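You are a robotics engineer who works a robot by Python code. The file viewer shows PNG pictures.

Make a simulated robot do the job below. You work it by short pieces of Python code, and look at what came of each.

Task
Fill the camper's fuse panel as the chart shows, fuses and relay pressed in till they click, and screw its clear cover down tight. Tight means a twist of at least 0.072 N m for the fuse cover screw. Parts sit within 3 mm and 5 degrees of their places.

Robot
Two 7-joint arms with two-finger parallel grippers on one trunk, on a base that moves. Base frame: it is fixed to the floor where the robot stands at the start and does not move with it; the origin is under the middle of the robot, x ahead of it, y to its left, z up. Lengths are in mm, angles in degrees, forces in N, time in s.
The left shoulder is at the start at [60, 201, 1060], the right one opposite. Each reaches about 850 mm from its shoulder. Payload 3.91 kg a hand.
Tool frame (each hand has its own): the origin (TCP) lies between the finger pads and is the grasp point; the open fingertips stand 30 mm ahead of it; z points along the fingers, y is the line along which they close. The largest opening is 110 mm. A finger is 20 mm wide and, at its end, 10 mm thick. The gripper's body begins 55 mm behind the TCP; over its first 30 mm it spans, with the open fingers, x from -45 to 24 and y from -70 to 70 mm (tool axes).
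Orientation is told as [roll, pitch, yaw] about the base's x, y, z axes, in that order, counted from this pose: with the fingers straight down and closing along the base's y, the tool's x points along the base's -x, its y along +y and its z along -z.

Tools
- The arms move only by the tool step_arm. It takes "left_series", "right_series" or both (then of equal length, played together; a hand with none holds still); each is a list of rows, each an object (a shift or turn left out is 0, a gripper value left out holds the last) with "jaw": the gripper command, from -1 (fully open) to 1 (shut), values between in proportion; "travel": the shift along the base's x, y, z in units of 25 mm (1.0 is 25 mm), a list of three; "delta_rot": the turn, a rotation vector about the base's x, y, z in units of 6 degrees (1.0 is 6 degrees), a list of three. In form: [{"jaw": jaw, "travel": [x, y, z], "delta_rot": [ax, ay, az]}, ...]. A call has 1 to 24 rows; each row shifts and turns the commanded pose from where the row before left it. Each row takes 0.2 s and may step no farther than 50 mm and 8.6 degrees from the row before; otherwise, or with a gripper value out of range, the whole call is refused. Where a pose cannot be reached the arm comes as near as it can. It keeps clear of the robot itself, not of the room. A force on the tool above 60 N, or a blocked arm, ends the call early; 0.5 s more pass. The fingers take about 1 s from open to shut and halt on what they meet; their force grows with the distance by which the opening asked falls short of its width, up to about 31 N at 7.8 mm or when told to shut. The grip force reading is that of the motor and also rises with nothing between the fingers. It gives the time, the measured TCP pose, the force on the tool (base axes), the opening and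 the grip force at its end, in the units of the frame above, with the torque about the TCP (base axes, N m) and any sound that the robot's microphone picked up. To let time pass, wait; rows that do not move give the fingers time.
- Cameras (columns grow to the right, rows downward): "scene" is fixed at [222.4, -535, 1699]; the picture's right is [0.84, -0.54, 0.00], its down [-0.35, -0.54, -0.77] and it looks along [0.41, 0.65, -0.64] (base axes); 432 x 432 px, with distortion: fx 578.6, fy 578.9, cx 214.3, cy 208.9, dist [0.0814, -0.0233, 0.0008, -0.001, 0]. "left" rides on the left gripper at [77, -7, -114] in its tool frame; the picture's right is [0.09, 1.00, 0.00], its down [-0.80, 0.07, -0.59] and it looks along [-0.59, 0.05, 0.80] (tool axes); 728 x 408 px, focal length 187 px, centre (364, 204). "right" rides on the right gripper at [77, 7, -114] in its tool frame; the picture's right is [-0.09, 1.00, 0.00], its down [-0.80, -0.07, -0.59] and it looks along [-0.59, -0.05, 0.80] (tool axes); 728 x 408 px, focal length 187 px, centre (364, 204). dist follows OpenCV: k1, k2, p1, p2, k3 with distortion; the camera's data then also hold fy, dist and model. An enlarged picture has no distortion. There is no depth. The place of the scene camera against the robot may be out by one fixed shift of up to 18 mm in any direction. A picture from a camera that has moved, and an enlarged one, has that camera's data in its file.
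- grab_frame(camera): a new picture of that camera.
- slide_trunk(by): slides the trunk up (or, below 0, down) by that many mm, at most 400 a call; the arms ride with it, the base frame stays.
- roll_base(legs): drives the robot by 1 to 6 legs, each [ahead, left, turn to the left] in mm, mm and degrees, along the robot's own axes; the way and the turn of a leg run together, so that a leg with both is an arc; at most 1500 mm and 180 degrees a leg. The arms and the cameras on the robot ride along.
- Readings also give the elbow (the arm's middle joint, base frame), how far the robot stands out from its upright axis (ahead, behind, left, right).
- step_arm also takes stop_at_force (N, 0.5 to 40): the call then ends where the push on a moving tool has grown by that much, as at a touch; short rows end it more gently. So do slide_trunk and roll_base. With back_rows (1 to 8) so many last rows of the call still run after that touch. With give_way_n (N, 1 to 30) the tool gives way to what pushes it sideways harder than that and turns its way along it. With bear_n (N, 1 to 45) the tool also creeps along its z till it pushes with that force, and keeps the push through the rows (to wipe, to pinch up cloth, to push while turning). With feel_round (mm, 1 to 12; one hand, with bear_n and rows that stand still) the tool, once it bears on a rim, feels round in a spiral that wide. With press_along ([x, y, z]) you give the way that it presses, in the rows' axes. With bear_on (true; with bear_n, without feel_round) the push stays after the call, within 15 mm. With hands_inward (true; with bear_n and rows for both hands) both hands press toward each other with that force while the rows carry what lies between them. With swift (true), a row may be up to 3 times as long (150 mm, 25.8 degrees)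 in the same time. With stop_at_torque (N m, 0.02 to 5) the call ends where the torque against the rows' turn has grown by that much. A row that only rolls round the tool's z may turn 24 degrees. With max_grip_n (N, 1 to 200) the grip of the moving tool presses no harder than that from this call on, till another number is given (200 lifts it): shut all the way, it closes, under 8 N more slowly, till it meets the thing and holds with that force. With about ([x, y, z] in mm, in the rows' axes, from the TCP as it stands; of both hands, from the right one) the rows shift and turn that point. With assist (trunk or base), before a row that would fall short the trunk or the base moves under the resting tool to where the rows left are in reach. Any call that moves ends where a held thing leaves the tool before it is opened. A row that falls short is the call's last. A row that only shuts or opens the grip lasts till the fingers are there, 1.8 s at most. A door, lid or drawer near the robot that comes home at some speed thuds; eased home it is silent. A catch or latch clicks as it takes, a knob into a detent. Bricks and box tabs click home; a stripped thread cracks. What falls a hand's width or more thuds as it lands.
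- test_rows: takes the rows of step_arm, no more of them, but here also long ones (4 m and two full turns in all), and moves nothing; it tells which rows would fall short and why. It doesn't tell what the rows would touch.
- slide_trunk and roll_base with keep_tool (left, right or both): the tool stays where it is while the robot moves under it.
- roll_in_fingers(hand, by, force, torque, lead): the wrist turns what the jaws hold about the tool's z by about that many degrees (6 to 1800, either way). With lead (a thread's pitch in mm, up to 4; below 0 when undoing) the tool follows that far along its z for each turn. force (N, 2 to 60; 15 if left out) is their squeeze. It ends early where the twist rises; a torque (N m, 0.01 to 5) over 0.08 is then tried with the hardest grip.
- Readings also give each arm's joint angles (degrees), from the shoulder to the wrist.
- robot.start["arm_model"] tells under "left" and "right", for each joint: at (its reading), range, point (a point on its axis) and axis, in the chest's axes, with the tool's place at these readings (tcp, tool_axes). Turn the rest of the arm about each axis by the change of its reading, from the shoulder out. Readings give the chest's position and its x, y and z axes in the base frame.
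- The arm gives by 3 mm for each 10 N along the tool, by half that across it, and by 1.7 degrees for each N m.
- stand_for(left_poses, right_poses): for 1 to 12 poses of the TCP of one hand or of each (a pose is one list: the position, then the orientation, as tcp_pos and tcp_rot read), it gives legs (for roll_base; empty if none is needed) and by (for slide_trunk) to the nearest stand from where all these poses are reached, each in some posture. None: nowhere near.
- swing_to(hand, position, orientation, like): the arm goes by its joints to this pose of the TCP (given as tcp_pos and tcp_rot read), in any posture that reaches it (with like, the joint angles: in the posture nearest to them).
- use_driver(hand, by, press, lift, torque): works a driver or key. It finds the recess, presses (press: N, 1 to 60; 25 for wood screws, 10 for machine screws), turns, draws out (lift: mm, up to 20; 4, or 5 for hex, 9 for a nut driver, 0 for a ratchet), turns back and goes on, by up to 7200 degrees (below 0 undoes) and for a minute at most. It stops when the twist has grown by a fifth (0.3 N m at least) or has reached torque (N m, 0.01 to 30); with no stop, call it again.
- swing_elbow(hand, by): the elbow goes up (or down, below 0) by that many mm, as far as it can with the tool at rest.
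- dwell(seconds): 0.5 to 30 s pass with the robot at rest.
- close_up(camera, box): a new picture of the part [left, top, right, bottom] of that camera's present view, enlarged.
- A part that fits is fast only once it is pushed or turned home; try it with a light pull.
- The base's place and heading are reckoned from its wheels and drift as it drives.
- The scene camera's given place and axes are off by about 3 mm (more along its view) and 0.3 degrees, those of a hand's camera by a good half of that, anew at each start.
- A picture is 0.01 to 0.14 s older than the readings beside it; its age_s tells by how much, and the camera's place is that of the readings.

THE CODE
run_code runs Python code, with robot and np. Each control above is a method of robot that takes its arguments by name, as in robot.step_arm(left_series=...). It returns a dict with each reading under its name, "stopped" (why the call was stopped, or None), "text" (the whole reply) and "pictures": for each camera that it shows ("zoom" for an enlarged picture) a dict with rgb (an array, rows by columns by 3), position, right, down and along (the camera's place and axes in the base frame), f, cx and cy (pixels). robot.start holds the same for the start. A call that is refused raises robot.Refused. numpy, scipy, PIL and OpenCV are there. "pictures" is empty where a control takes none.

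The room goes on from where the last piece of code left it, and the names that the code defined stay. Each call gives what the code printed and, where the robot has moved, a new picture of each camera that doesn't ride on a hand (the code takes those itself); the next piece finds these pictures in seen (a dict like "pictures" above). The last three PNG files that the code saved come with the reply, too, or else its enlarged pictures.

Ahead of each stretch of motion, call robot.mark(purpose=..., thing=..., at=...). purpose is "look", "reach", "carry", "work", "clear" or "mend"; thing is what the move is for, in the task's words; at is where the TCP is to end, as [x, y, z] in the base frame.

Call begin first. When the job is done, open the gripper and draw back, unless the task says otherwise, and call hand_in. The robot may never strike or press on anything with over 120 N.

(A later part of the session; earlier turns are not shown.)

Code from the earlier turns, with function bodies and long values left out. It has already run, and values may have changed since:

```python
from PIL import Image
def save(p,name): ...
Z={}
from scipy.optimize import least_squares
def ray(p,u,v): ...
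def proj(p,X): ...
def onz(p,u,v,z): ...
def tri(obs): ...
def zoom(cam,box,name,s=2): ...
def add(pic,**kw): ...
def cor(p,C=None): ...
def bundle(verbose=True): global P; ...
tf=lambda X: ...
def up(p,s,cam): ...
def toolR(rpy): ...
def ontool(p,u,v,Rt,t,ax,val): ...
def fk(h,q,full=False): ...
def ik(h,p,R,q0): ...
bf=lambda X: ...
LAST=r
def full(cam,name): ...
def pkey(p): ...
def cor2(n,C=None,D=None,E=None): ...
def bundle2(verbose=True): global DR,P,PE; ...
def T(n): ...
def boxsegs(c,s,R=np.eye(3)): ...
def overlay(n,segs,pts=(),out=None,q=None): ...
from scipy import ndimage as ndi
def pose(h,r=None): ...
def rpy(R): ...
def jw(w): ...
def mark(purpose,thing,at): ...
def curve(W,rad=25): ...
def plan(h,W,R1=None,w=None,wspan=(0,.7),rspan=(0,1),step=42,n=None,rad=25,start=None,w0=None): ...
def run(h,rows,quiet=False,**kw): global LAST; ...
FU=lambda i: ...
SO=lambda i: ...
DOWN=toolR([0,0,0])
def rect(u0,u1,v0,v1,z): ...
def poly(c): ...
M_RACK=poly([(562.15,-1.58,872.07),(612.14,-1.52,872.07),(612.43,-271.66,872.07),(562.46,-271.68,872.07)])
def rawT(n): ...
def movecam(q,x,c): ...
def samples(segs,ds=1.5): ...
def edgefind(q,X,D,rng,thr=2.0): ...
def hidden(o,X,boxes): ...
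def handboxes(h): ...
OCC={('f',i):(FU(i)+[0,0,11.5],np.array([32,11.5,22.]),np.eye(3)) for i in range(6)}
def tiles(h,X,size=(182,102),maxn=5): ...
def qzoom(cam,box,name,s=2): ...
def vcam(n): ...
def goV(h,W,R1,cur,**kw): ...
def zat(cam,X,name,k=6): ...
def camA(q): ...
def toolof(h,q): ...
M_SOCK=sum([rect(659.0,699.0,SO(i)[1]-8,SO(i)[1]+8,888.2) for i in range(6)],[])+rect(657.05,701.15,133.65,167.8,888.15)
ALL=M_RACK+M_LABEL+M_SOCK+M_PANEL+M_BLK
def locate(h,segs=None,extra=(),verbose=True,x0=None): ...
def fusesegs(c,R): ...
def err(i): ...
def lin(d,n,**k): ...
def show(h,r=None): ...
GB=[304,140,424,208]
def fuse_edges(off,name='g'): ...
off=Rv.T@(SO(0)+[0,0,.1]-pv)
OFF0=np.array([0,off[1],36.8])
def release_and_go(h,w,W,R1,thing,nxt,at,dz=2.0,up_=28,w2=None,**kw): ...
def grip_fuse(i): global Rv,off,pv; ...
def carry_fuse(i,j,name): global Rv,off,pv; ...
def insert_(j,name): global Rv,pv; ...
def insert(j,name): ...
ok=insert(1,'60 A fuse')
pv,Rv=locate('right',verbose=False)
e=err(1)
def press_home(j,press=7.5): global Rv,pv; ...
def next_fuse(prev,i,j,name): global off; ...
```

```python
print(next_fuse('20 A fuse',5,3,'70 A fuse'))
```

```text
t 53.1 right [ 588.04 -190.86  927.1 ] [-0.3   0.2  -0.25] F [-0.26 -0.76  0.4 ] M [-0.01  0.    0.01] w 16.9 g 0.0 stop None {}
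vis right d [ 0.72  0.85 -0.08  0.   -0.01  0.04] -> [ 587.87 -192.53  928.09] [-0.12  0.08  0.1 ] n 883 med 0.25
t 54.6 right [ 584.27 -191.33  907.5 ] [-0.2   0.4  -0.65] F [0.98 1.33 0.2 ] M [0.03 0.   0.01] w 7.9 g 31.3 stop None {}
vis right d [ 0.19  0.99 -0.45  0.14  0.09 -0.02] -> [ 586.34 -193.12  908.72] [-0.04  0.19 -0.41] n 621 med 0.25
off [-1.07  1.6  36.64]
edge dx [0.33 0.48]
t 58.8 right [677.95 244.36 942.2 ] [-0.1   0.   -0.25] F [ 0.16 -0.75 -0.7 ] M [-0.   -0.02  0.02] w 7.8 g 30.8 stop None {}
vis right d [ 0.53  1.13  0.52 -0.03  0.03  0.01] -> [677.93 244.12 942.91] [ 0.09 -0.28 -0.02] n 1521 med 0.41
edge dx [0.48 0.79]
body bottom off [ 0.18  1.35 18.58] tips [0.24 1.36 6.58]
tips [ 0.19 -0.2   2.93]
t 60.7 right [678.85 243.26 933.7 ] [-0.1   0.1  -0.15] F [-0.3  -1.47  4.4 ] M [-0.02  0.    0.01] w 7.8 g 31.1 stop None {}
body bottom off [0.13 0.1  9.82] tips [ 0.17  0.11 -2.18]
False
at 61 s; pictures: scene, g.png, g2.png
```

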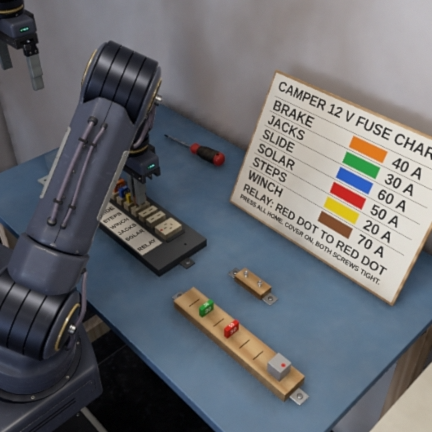

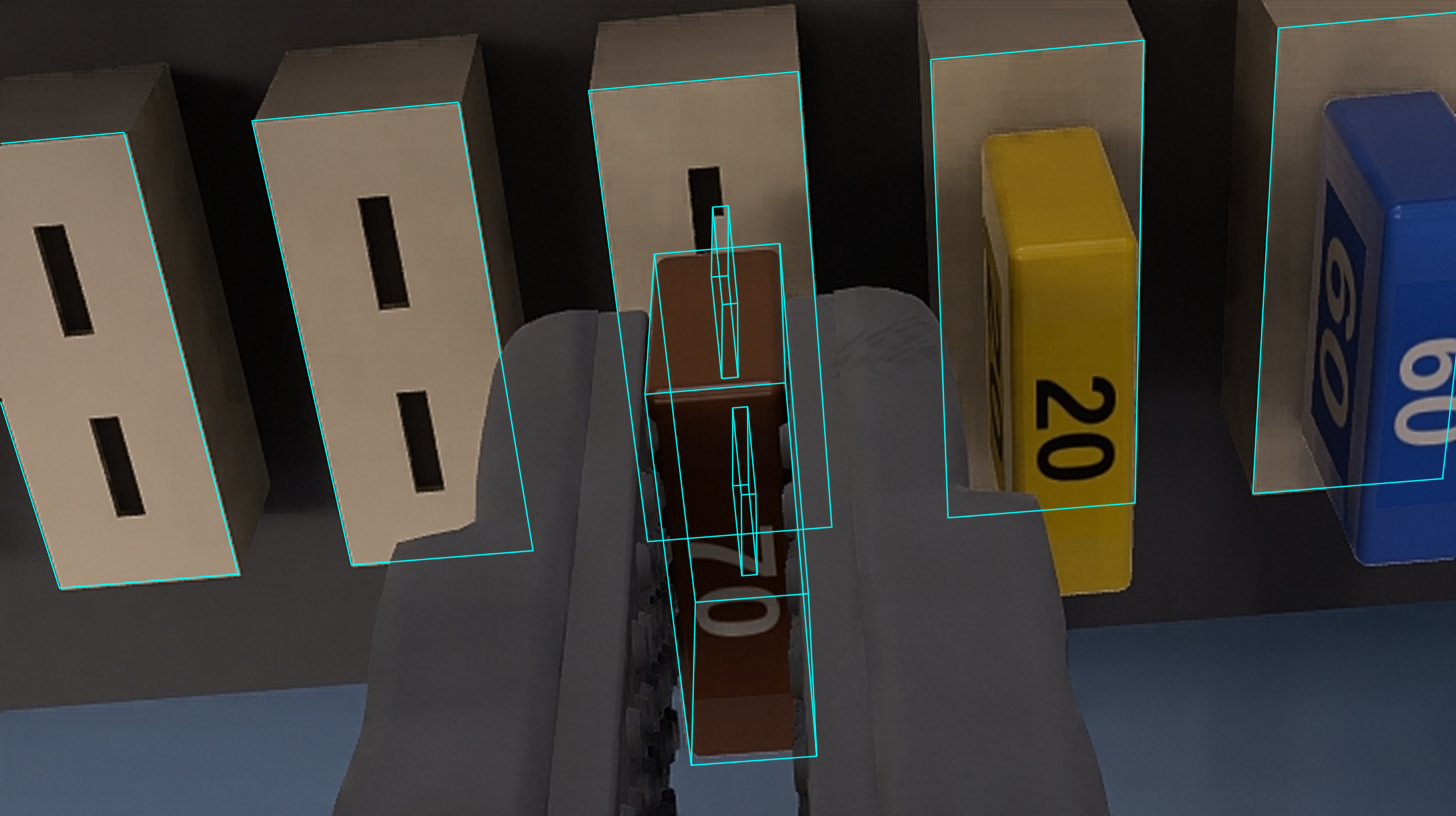

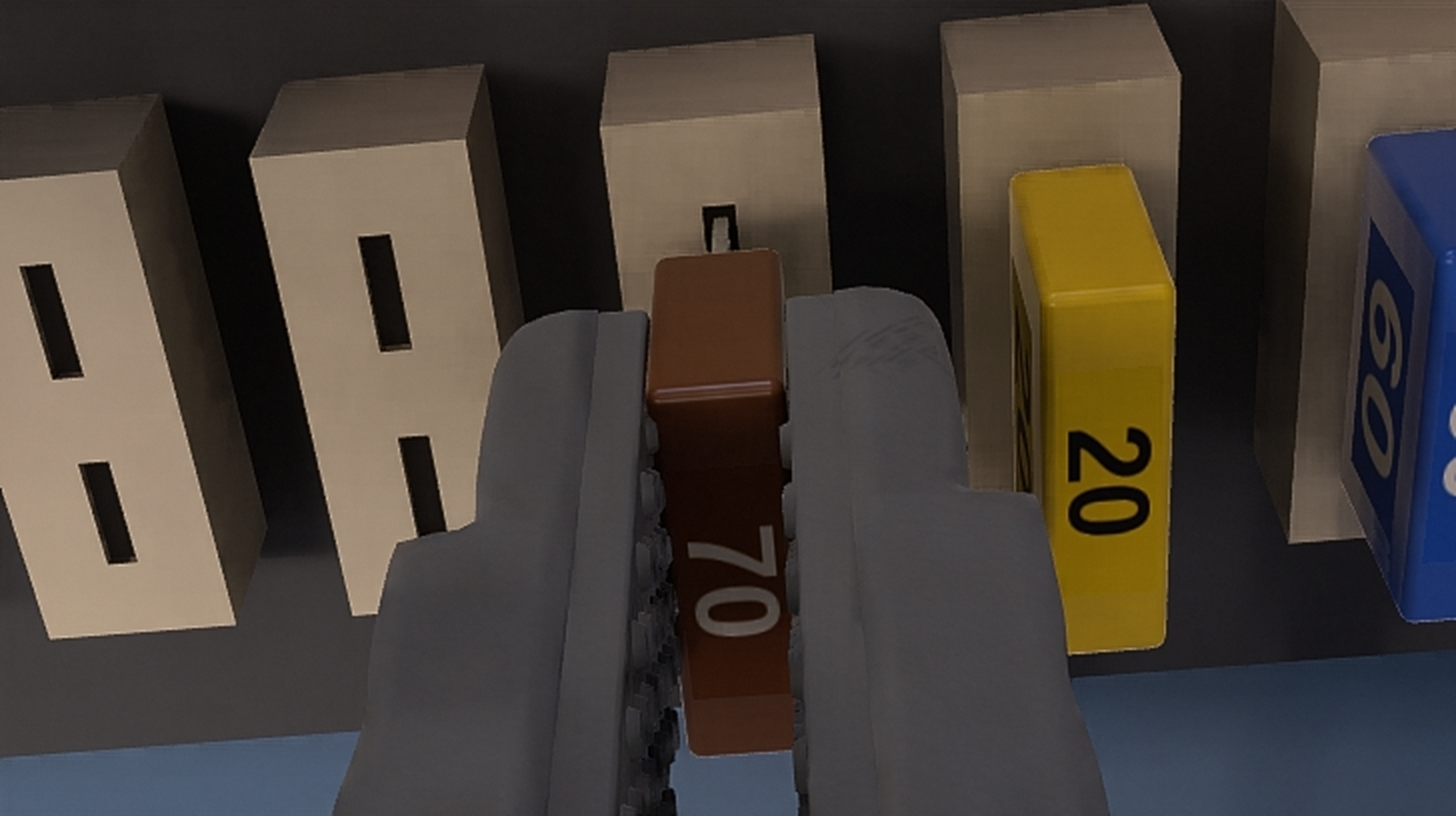

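```python
def insert_(j,name):
    global pv,Rv
    mark('work',name,SO(j)-DOWN@off)
    tip=lambda: pv+Rv@(off+[0,0,12])-SO(j)
    e=tip()
    if np.abs(e[:2]).max()>0.8:
        run('right',lin([-.75*e[0],-.75*e[1],-(e[2]-2.5)],2),quiet=True)
        pv,Rv=locate('right',verbose=False); e=tip(); print('tips',e)
        if np.abs(e[:2]).max()>1.3: return False
    run('right',lin([-.7*e[0],-.7*e[1],-(e[2]-1.5)],1 if e[2]<4.5 else 2)+lin([0,0,-6],2),stop_at_force=7)
    pv,Rv=locate('right',verbose=False); e=err(j)
    if e[2]>10.6: return False
    return press_home(j)
ok=press_home(3); print(ok)
if ok: print(next_fuse('70 A fuse',1,4,'30 A fuse'))
```

```text
t 62.0 right [677.01 242.2  923.5 ] [ 0.    0.   -0.15] F [-4.85 -2.8  22.6 ] M [-0.08  0.13  0.02] w 7.8 g 30.2 stop None {'heard': 'snap'}
body bottom off [-0.08  0.17  0.13] tips [ -0.02   0.2  -11.87]
t 63.1 right [677.12 242.28 923.7 ] [-0.2   0.1  -0.15] F [-0.37  1.2  -6.6 ] M [0.06 0.08 0.05] w 7.8 g 31.3 stop None {'left_mean force': [-0.6, -0.34, -0.02], 'right_mean force': [-1.0, 0.81, -5.75]}
body bottom off [-0.05  0.18  0.27] tips [ -0.03   0.2  -11.73]
True
t 67.8 right [587.07 -65.11 928.  ] [-0.1   0.2  -0.15] F [ 0.14 -0.84  0.3 ] M [ 0.01 -0.    0.01] w 16.6 g 0.2 stop None {}
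vis right d [0.9  0.72 0.57 0.03 0.11 0.08] -> [587.76 -64.98 929.35] [0.09 0.18 0.04] n 1286 med 0.41
t 69.5 right [587.17 -63.6  907.1 ] [-0.3   0.   -0.15] F [ 0.65 -0.33 -0.2 ] M [-0.03  0.04  0.03] w 7.8 g 30.9 stop None {}
vis right d [ 0.35  0.83  0.76 -0.05  0.13 -0.05] -> [587.81 -63.99 908.41] [-0.31 -0.12  0.05] n 1233 med 0.34
off [ 0.71  0.64 36.33]
edge dx [0.15 0.33]
t 72.4 right [678.65 216.88 943.2 ] [-0.1   0.   -0.05] F [-0.82 -0.04  0.7 ] M [0. 0. 0.] w 7.8 g 30.7 stop None {}
vis right d [ 1.16  1.35 -0.01 -0.02  0.06  0.01] -> [679.58 216.91 944.41] [ 0.04 -0.19  0.  ] n 1528 med 0.4
edge dx [0.4  0.65]
body bottom off [-0.01  0.12 20.38] tips [0.03 0.13 8.38]
t 73.7 right [679.17 217.9  930.4 ] [-0.1  -0.1  -0.05] F [-0.96  0.8   2.3 ] M [ 0.01 -0.    0.  ] w 7.8 g 30.9 stop None {}
body bottom off [-0.7   0.31  7.68] tips [-0.64  0.32 -4.32]
t 74.9 right [681.73 218.   923.  ] [-0.2  -0.1  -0.05] F [-2.47 -3.18 22.6 ] M [-0.14  0.06  0.02] w 7.8 g 31.3 stop None {'heard': 'snap'}
body bottom off [ 0.05  0.31 -0.07] tips [  0.13   0.32 -12.07]
t 76.0 right [681.79 217.78 923.2 ] [ 0.2  -0.2  -0.05] F [ 3.14  2.43 -8.  ] M [ 0.13 -0.06 -0.02] w 7.8 g 30.9 stop None {'left_mean force': [0.23, -0.38, 0.04], 'right_mean force': [1.45, 3.19, -7.69]}
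body bottom off [0.03 0.23 0.14] tips [  0.09   0.28 -11.86]
True
at 76 s; pictures: scene, g.png, g2.png
```

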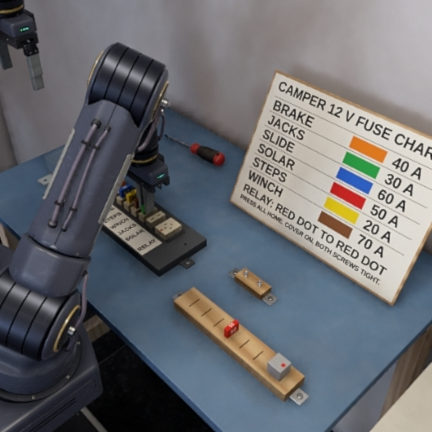

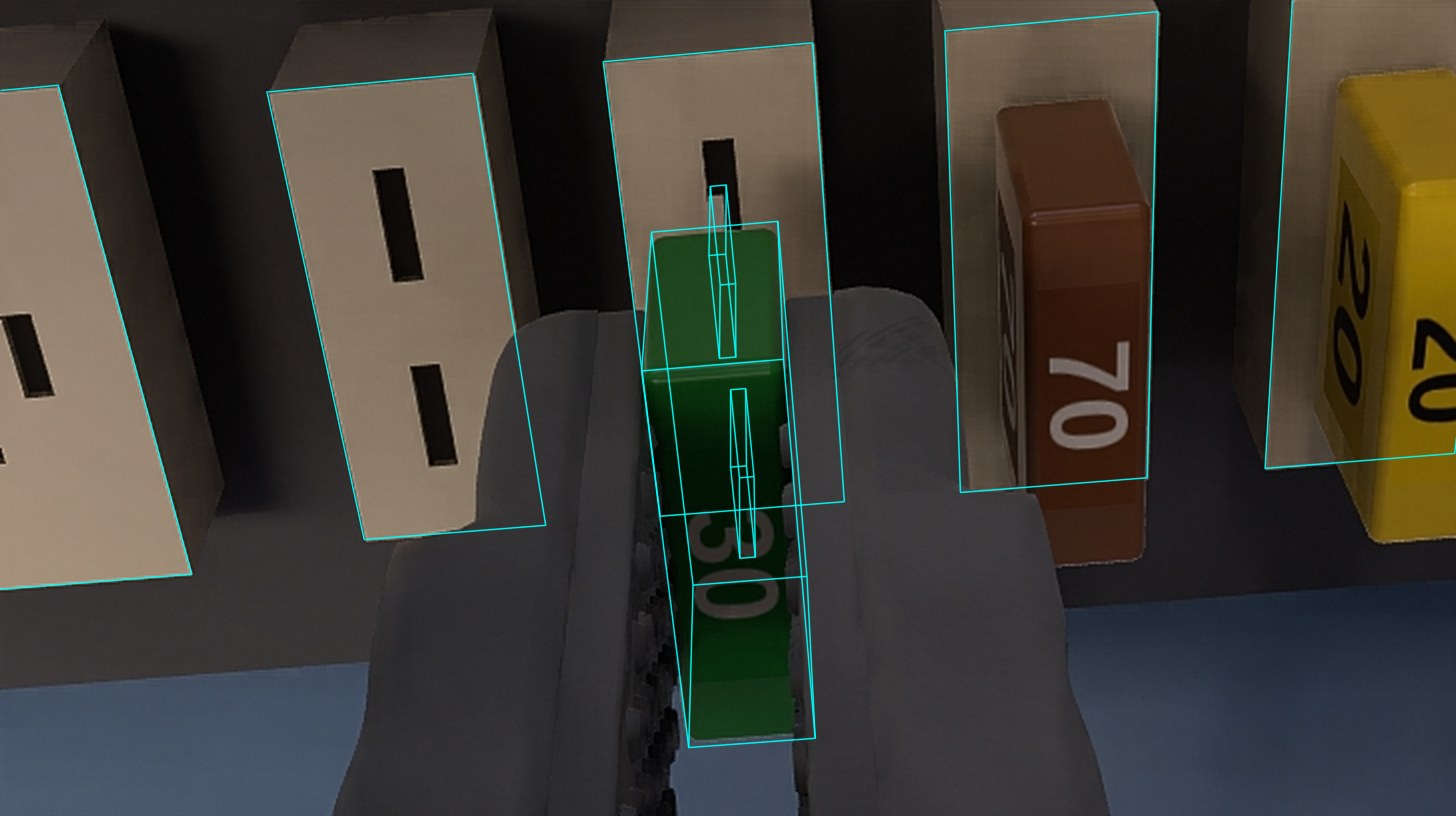

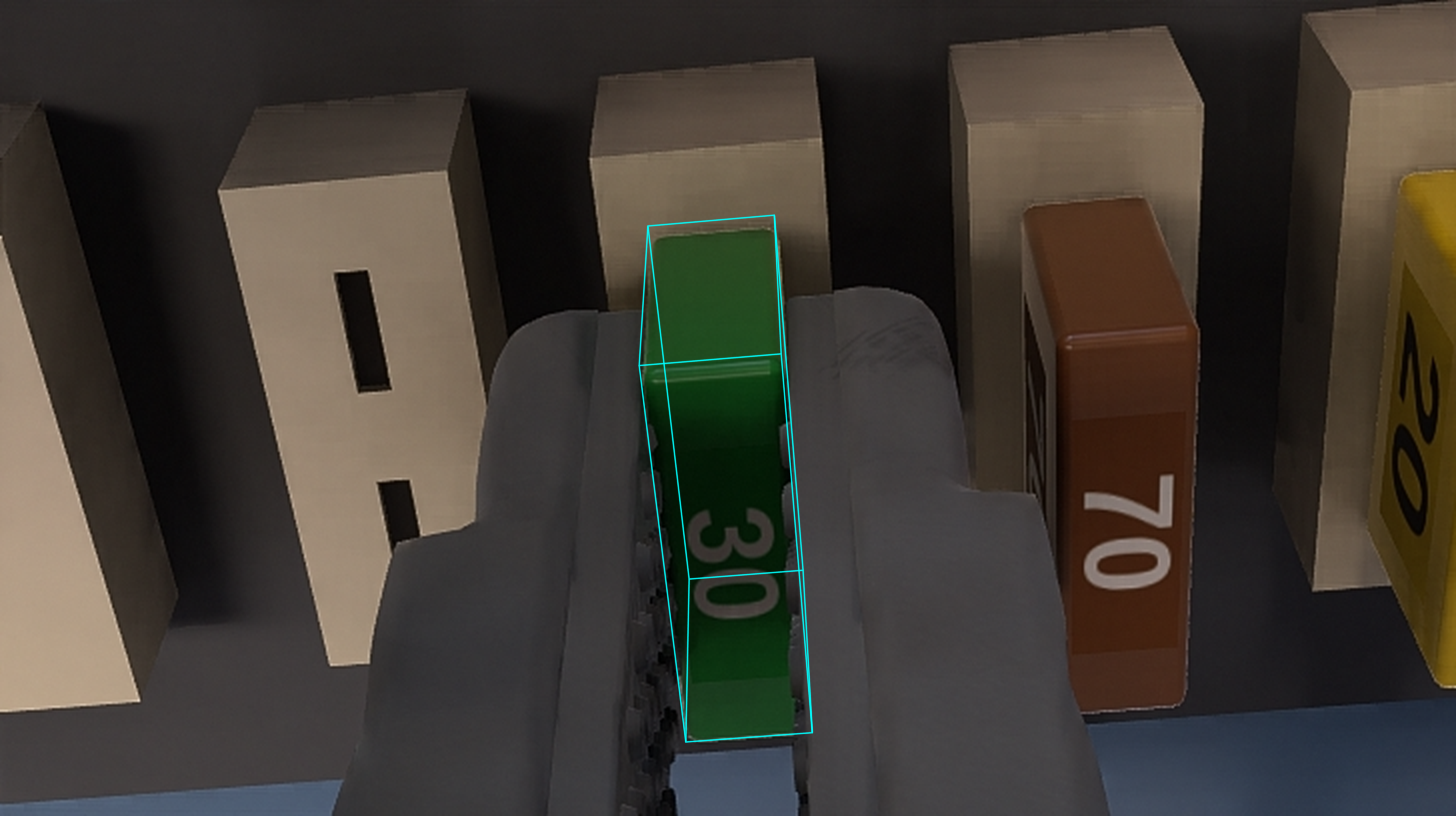

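```python
print(next_fuse('30 A fuse',3,5,'50 A fuse'))
```

```text
t 81.2 right [ 587.   -128.95  928.7 ] [-0.2   0.2  -0.05] F [ 0.72 -0.96 -0.4 ] M [-0.   -0.06  0.02] w 16.9 g 0.0 stop None {}
vis right d [ 0.34  1.51  0.76 -0.01  0.12 -0.1 ] -> [ 586.67 -128.65  929.3 ] [0.   0.15 0.13] n 1012 med 0.4
t 82.9 right [ 586.44 -127.71  907.9 ] [-0.3   0.2  -0.45] F [-0.41 -1.04 -0.5 ] M [-0.03  0.03  0.  ] w 8.0 g 30.7 stop None {}
vis right d [ 1.44  0.71  0.23  0.04  0.16 -0.02] -> [ 587.05 -127.78  909.26] [-0.24  0.08 -0.21] n 838 med 0.34
off [-0.24  0.39 37.17]
edge dx [0.8  0.92]
t 87.0 right [677.21 191.37 941.3 ] [-0.3   0.   -0.05] F [ 0.55 -0.31 -0.3 ] M [-0.01  0.    0.02] w 8.0 g 31.1 stop None {}
vis right d [ 1.46  1.17  1.21  0.05  0.12 -0.04] -> [677.66 191.04 942.16] [-0.12 -0.14  0.11] n 1346 med 0.35
edge dx [1.01 1.25]
body bottom off [-1.01  0.17 17.29] tips [-0.99  0.15  5.29]
Traceback (most recent call last):
  File "code30", line 1, in <module>
    print(next_fuse('30 A fuse',3,5,'50 A fuse'))
          ~~~~~~~~~^^^^^^^^^^^^^^^^^^^^^^^^^^^^^
  File "code27", line 21, in next_fuse
    assert np.abs(d).max()<1.0
           ^^^^^^^^^^^^^^^^^^^
AssertionError
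at 87 s; pictures: scene, g.png
```

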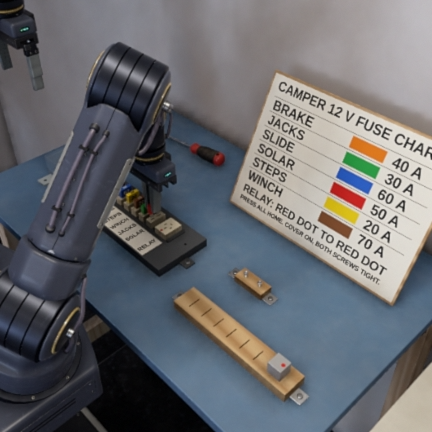

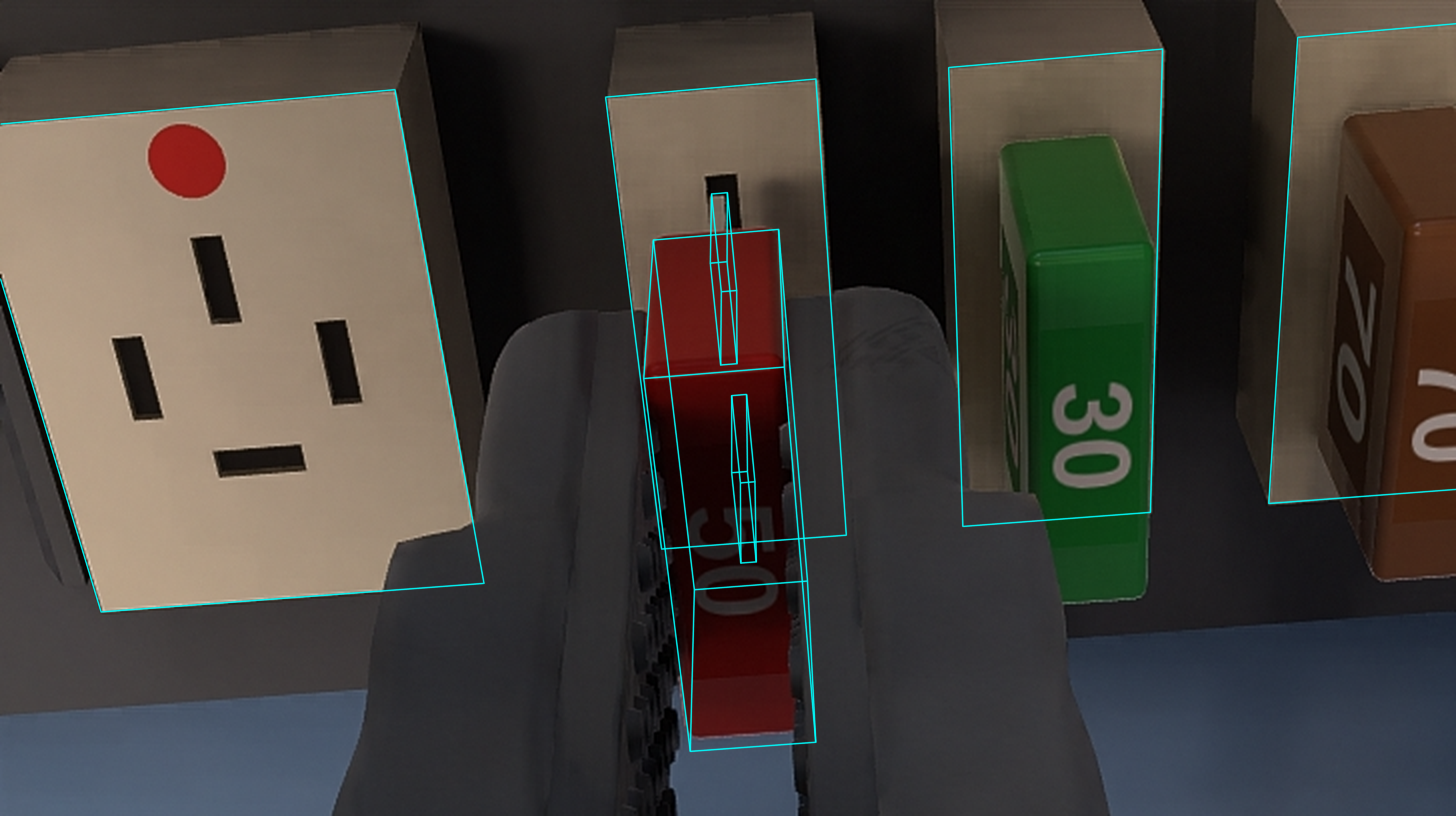

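```python
q=vcam('g'); print('relay slots',[onz(q,*uv,888.15) for uv in[(216,279.5),(137.5,378),(338.5,362),(259.5,461)]])
off[0]+=0.85; print(insert(5,'50 A fuse'))
```

```text
relay slots [array([671.1 , 150.84, 888.15]), array([679.09, 142.46, 888.15]), array([679.1 , 159.22, 888.15]), array([687.57, 150.83, 888.15])]
tips [-0.05 -0.3   2.8 ]
t 88.7 right [679.26 190.44 931.8 ] [-0.1  -0.1   0.15] F [0.31 1.57 0.8 ] M [ 0.1  -0.02  0.02] w 8.0 g 30.9 stop None {}
body bottom off [0.44 0.26 9.39] tips [ 0.5   0.28 -2.61]
t 90.0 right [679.42 192.25 923.4 ] [-0.1   0.1   0.05] F [-2.84 -0.45 19.7 ] M [-0.02  0.16 -0.02] w 8.0 g 30.3 stop None {'heard': 'snap'}
body bottom off [ 0.34  0.3  -0.33] tips [  0.36   0.29 -12.33]
t 91.1 right [679.6  192.11 923.7 ] [0.   0.2  0.05] F [-1.39  3.24 -8.8 ] M [ 0.11  0.04 -0.01] w 8.0 g 31.3 stop None {'left_mean force': [0.02, 0.22, -0.15], 'right_mean force': [-1.6, 2.96, -8.31]}
body bottom off [ 0.35  0.24 -0.1 ] tips [  0.33   0.26 -12.1 ]
True
at 91 s; pictures: scene, g2.png
```

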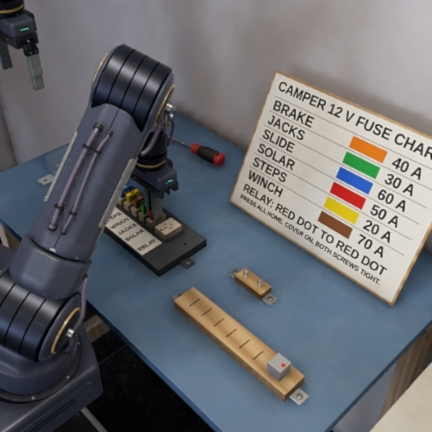

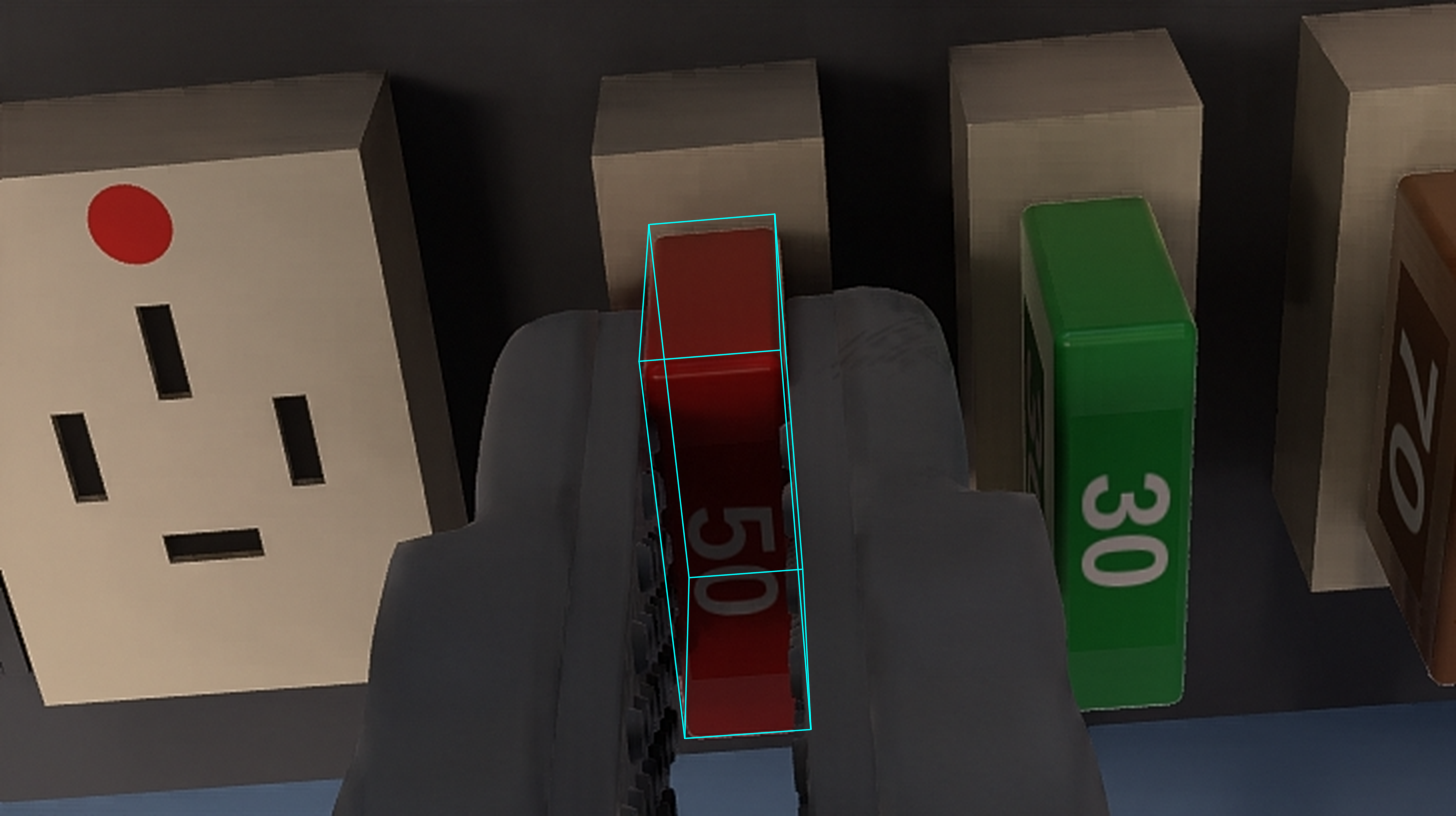

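```python
RL=np.array([587.35,-236.65,872.6]); RS=np.array([679.1,150.8,888.15])
g=RL-DOWN@OFF0
release_and_go('right',16.5,[g+[0,0,58],g+[0,0,22]],DOWN,'50 A fuse','relay',g,dz=3,w2=42)
pv,Rv=locate('right')
qzoom('right',[290,125,440,209],'g'); overlay('g',boxsegs(RL+[0,0,12.5],np.array([28,28,25]))+M_RACK,[RL+[0,-8,25.2]],q=vcam('g'))
```

```text
t 97.4 right [ 586.77 -239.87  929.4 ] [-0.2   0.   -0.15] F [-0.53  0.41 -0.4 ] M [-0.05  0.01  0.  ] w 42.8 g 0.1 stop None {}
vis right d [ 1.39  0.81 -0.67  0.01  0.12 -0.  ] -> [ 588.38 -238.82  929.83] [-0.   -0.04  0.06] n 655 med 0.23
at 97 s; pictures: scene, g.png
```

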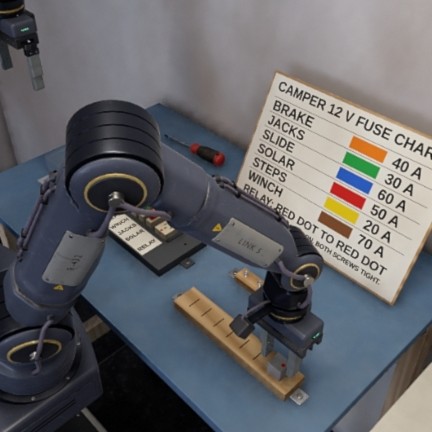

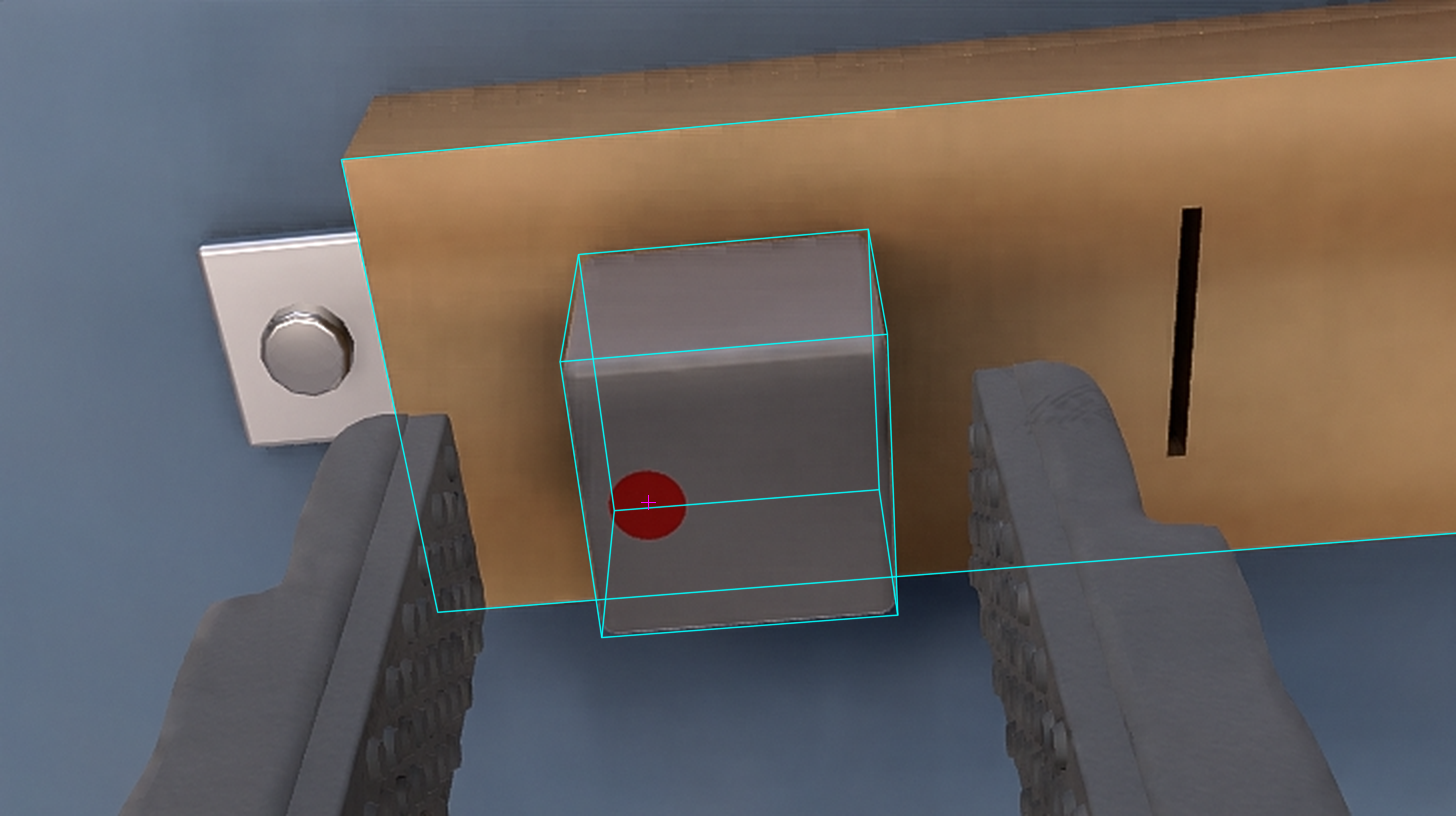

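```python
g=RL-DOWN@OFF0
run('right',plan('right',[g+.2*np.r_[(pv-g)[:2],0]],DOWN,start=(pv,Rv))+[{'jaw':1.0}])
pv,Rv=locate('right'); off=Rv.T@(RL-pv); print('off',off); off[1]=OFF0[1]
assert 25<LAST['right_grip_width']<29
def reddot(name,X):
    q=vcam(name); im=q['_f']; m=(im[...,0]>2*im[...,1]+8)&(im[...,0]>2*im[...,2]+8)
    lab,n=ndi.label(m); uv=proj(q,X); l=lab[int(uv[1]),int(uv[0])]; assert l
    c=ndi.center_of_mass(lab==l)[::-1]; return q,c
qzoom('right',[290,135,440,219],'g'); q,c=reddot('g',pv+Rv@(off+[0,-8,-25.2])); print('dot',ontool(q,*c,Rv,pv,2,off[2]-25.2))
OCC.pop('relay')
RM=toolR([0,0,-90])
hov=RS+[0,0,19]-RM@off
mark('carry','relay',RS-RM@off)
rows=plan('right',[pv+[0,0,66],hov+[0,0,30],hov],RM,start=(pv,Rv),rad=30,rspan=(.2,.88),n=22)
print(len(rows),robot.test_rows(right_series=rows)['text'])
run('right',rows)
pv,Rv=locate('right',extra=[(RS+[0,0,31],np.array([32,32,30.]),np.eye(3))])
qzoom('right',[290,125,440,209],'g'); q,c=reddot('g',pv+Rv@(off+[0,-8,-25.2])); print('dot',ontool(q,*c,Rv,pv,2,off[2]-25.2))
print(pv+Rv@off-RS)
overlay('g',boxsegs(pv+Rv@(off-[0,0,12.5]),np.array([28,28,25]),Rv)+M_SOCK,q=q)
zat('scene',RS+[0,0,15],'sz'); overlay('sz',boxsegs(pv+Rv@(off-[0,0,12.5]),np.array([28,28,25]),Rv)+M_SOCK)
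```

```text
t 99.5 right [ 587.54 -237.06  909.2 ] [ 0.1  -0.2  -0.55] F [-0.76  0.77  1.  ] M [0.01 0.01 0.02] w 26.8 g 31.1 stop None {}
vis right d [ 1.64  2.02 -1.62  0.04  0.13  0.09] -> [ 587.16 -237.82  910.21] [ 0.26 -0.15 -0.29] n 575 med 0.19
off [-0.09  1.   37.61]
dot [-1.21 -7.26 12.41]
22 every row is in reach
t 104.4 right [676.69 151.69 945.8 ] [ -0.2    0.2  -89.85] F [0.02 0.61 0.2 ] M [ 0.    0.   -0.01] w 26.8 g 31.1 stop None {}
vis right d [-2.   -0.86  0.46  0.05 -0.08 -0.04] -> [673.79 150.25 945.86] [  0.05   0.04 -89.71] n 1050 med 0.43
dot [-1.24 -7.26 12.41]
[-4.41 -0.61 20.09]
at 104 s; pictures: scene, g.png, sz.png
```

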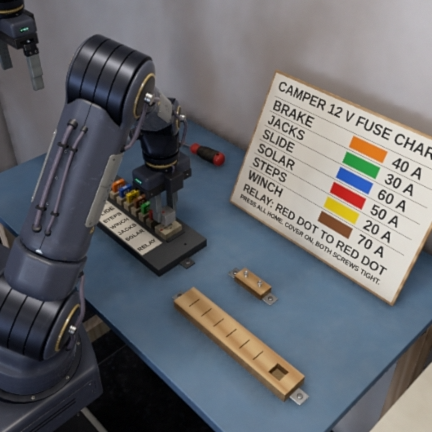

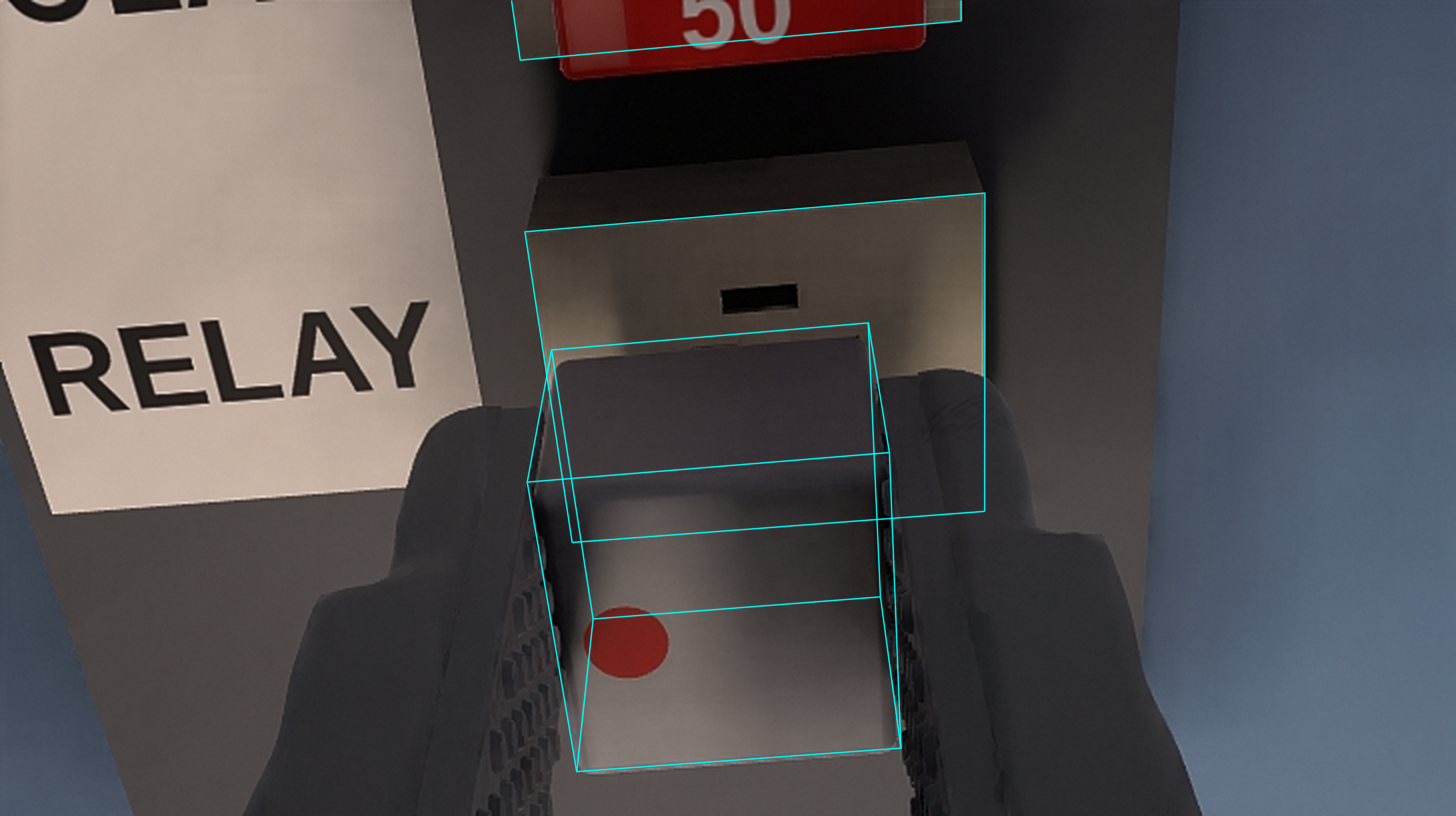

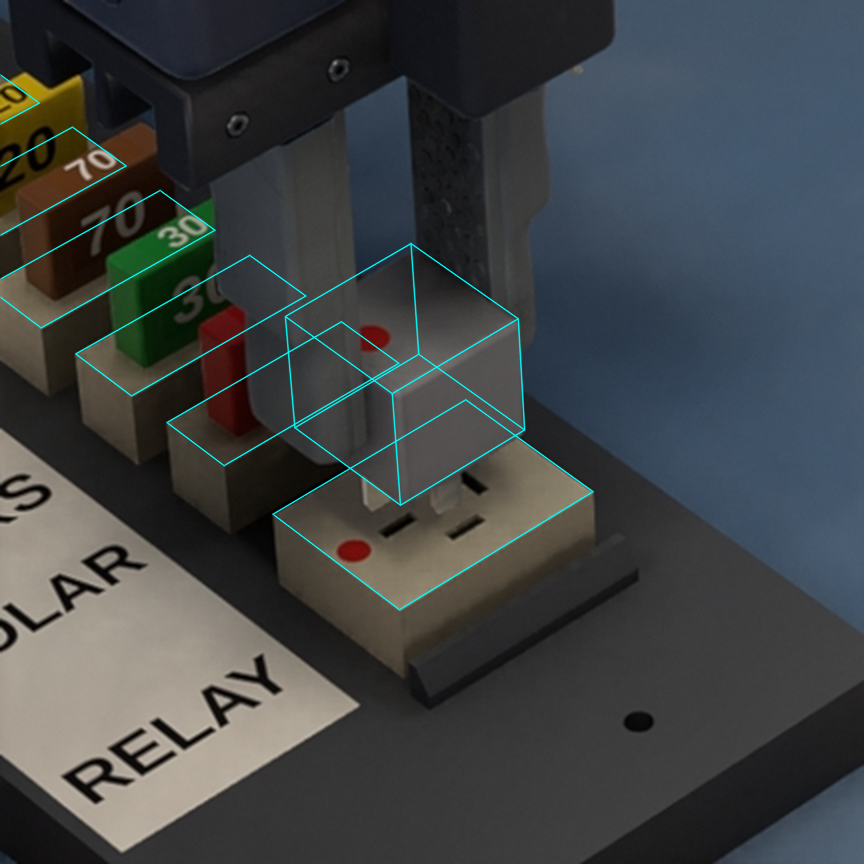

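```python
def scenecam(name,segs=None,extra=()):
    q=T(name); q['_f']=q['rgb'].astype(np.float32); X,D=samples(ALL if segs is None else segs)
    k=~hidden(q['position'],X,handboxes('left')+handboxes('right')+list(OCC.values())+list(extra)); X,D=X[k],D[k]
    for rng in(8,4):
        I,uv,nn=edgefind(q,X,D,rng,1.5)
        s=least_squares(lambda x:np.r_[((proj(q,X[I])+x-uv)*nn).sum(1),x/3],[0,0],loss='cauchy',f_scale=.7)
        q['cx']+=s.x[0]; q['cy']+=s.x[1]
    print('scene shift',q['cx']-Z[name]['cx'],q['cy']-Z[name]['cy'],len(I)); return q
qs=scenecam('sz')
im=qs['_f']; m=(im[...,0]>2*im[...,1]+8); sub=m[320:356,345:400]; ys,xs=np.nonzero(sub); print(xs.min()+345,xs.max()+345,ys.min()+320,ys.max()+320)
m2=m[530:570,330:380]; ys,xs=np.nonzero(m2); print(xs.min()+330,xs.max()+330,ys.min()+530,ys.max()+530)
for cx in (370,371,372):
    X,e=tri([(q,*c),(qs,cx,338.5)]); print(Rv.T@(X-pv),e)
print('dot diam',np.linalg.norm(ontool(q,584,643,Rv,pv,2,12)-ontool(q,669,643,Rv,pv,2,12)), 'scene px/mm',qs['f']/((X-qs['position'])@qs['along']))
def relaysegs(c,R):
    Rr=R@RM.T; S=boxsegs(c+Rr@[0,0,12.5],np.array([28,28,25]),Rr)
    for d,s in [((-8,0),(6.3,1.2)),((0,-8.4),(6.3,1.2)),((0,8.4),(6.3,1.2)),((8.45,0),(1.2,6.3))]: S+=boxsegs(c+Rr@[d[0],d[1],-5.5],np.array([s[0],s[1],11]),Rr)
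    return S
off=np.array([-.9,.8,37.6])
overlay('sz',relaysegs(pv+Rv@off,Rv),q=qs)
a=Image.open('sz.png').crop((270,230,570,560)).resize((750,825),Image.LANCZOS); b=Image.fromarray(Z['sz']['rgb']).crop((270,230,570,560)).resize((750,825),Image.LANCZOS)
Image.fromarray(np.hstack([a,np.clip(np.array(b)*1.5,0,255).astype('uint8')])).save('sz.png')
overlay('g',relaysegs(pv+Rv@off,Rv),q=q)
```

```text
scene shift 0.46038966258720393 1.2102643410984797 354
360 389 326 350
338 369 540 561
[-1.   -7.08 11.91] [0.14, 0.14]
[-1.07 -7.02 11.94] [0.22, 0.22]
[-1.14 -6.95 11.97] [0.3, 0.3]
dot diam 6.953089461254079 scene px/mm 5.913468791204704
at 104 s; pictures: sz.png, g.png
```

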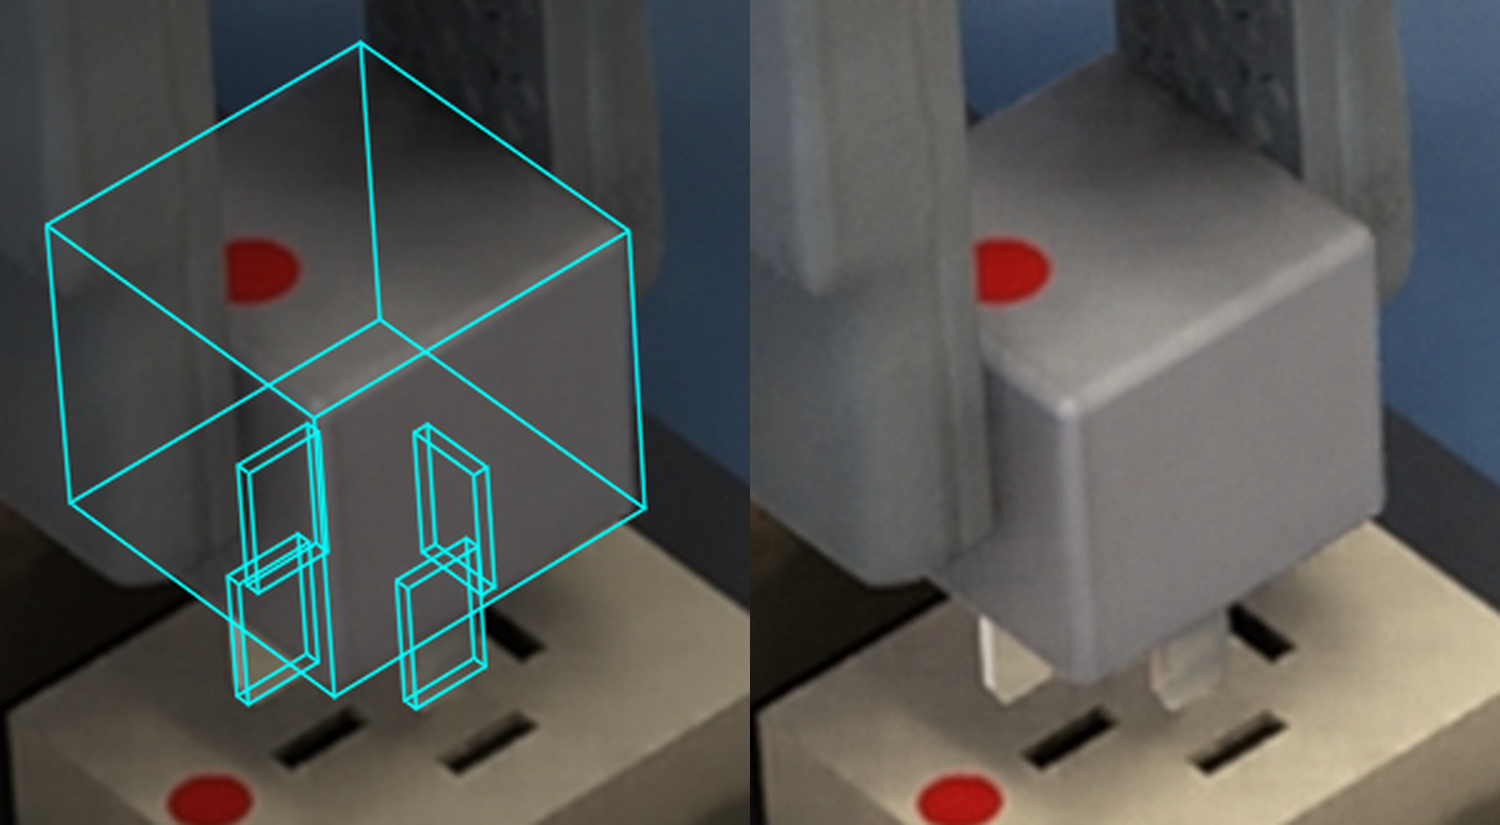

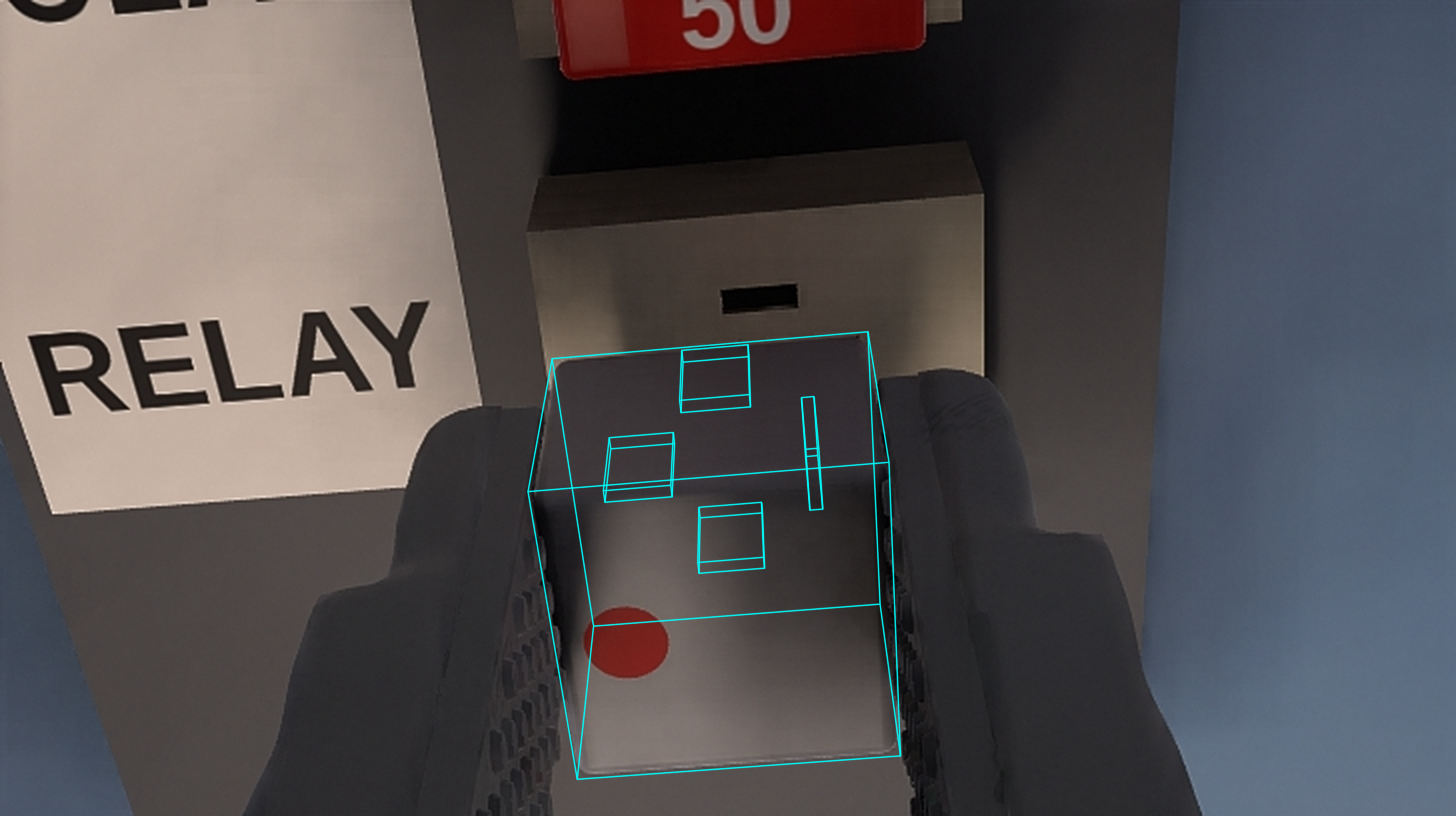

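```python
off=np.array([-.85,.8,37.4])
def rloc():
    global pv,Rv
    p,R=pose('right')
    pv,Rv=locate('right',extra=[(p+R@(off-[0,0,12]),np.array([34,34,30.]),R)]); e=pv+Rv@off-RS; print('relay off',e); return e
e=pv+Rv@off-RS
mark('work','relay',RS-RM@off)
run('right',plan('right',[pv-[.9*e[0],.9*e[1],e[2]-14]],RM,start=(pv,Rv),n=2)); e=rloc()
if np.abs(e[:2]).max()<1.3:
    run('right',lin([-.7*e[0],-.7*e[1],-(e[2]-12.5)],1)+lin([0,0,-6],2),stop_at_force=7); e=rloc()
zat('scene',RS+[0,0,15],'sz');
```

```text
t 105.2 right [681.04 154.08 938.6 ] [ -0.4    0.1  -90.45] F [-0.08  0.63  0.3 ] M [0. 0. 0.] w 26.8 g 31.5 stop None {}
vis right d [-2.   -1.03 -1.56  0.02 -0.18 -0.05] -> [677.77 151.29 938.92] [ -0.04  -0.03 -90.24] n 964 med 0.46
relay off [-0.56 -0.38 13.37]
t 106.3 right [682.14 154.47 932.6 ] [  0.2    0.1  -90.25] F [ 2.67 -0.43  2.9 ] M [-0.03 -0.1  -0.03] w 26.8 g 30.9 stop None {}
vis right d [-1.58  0.05  0.61 -0.04 -0.17  0.03] -> [678.04 151.58 933.81] [  0.35  -0.07 -90.2 ] n 831 med 0.4
relay off [-0.03 -0.12  8.27]
at 106 s; pictures: scene, sz.png
```

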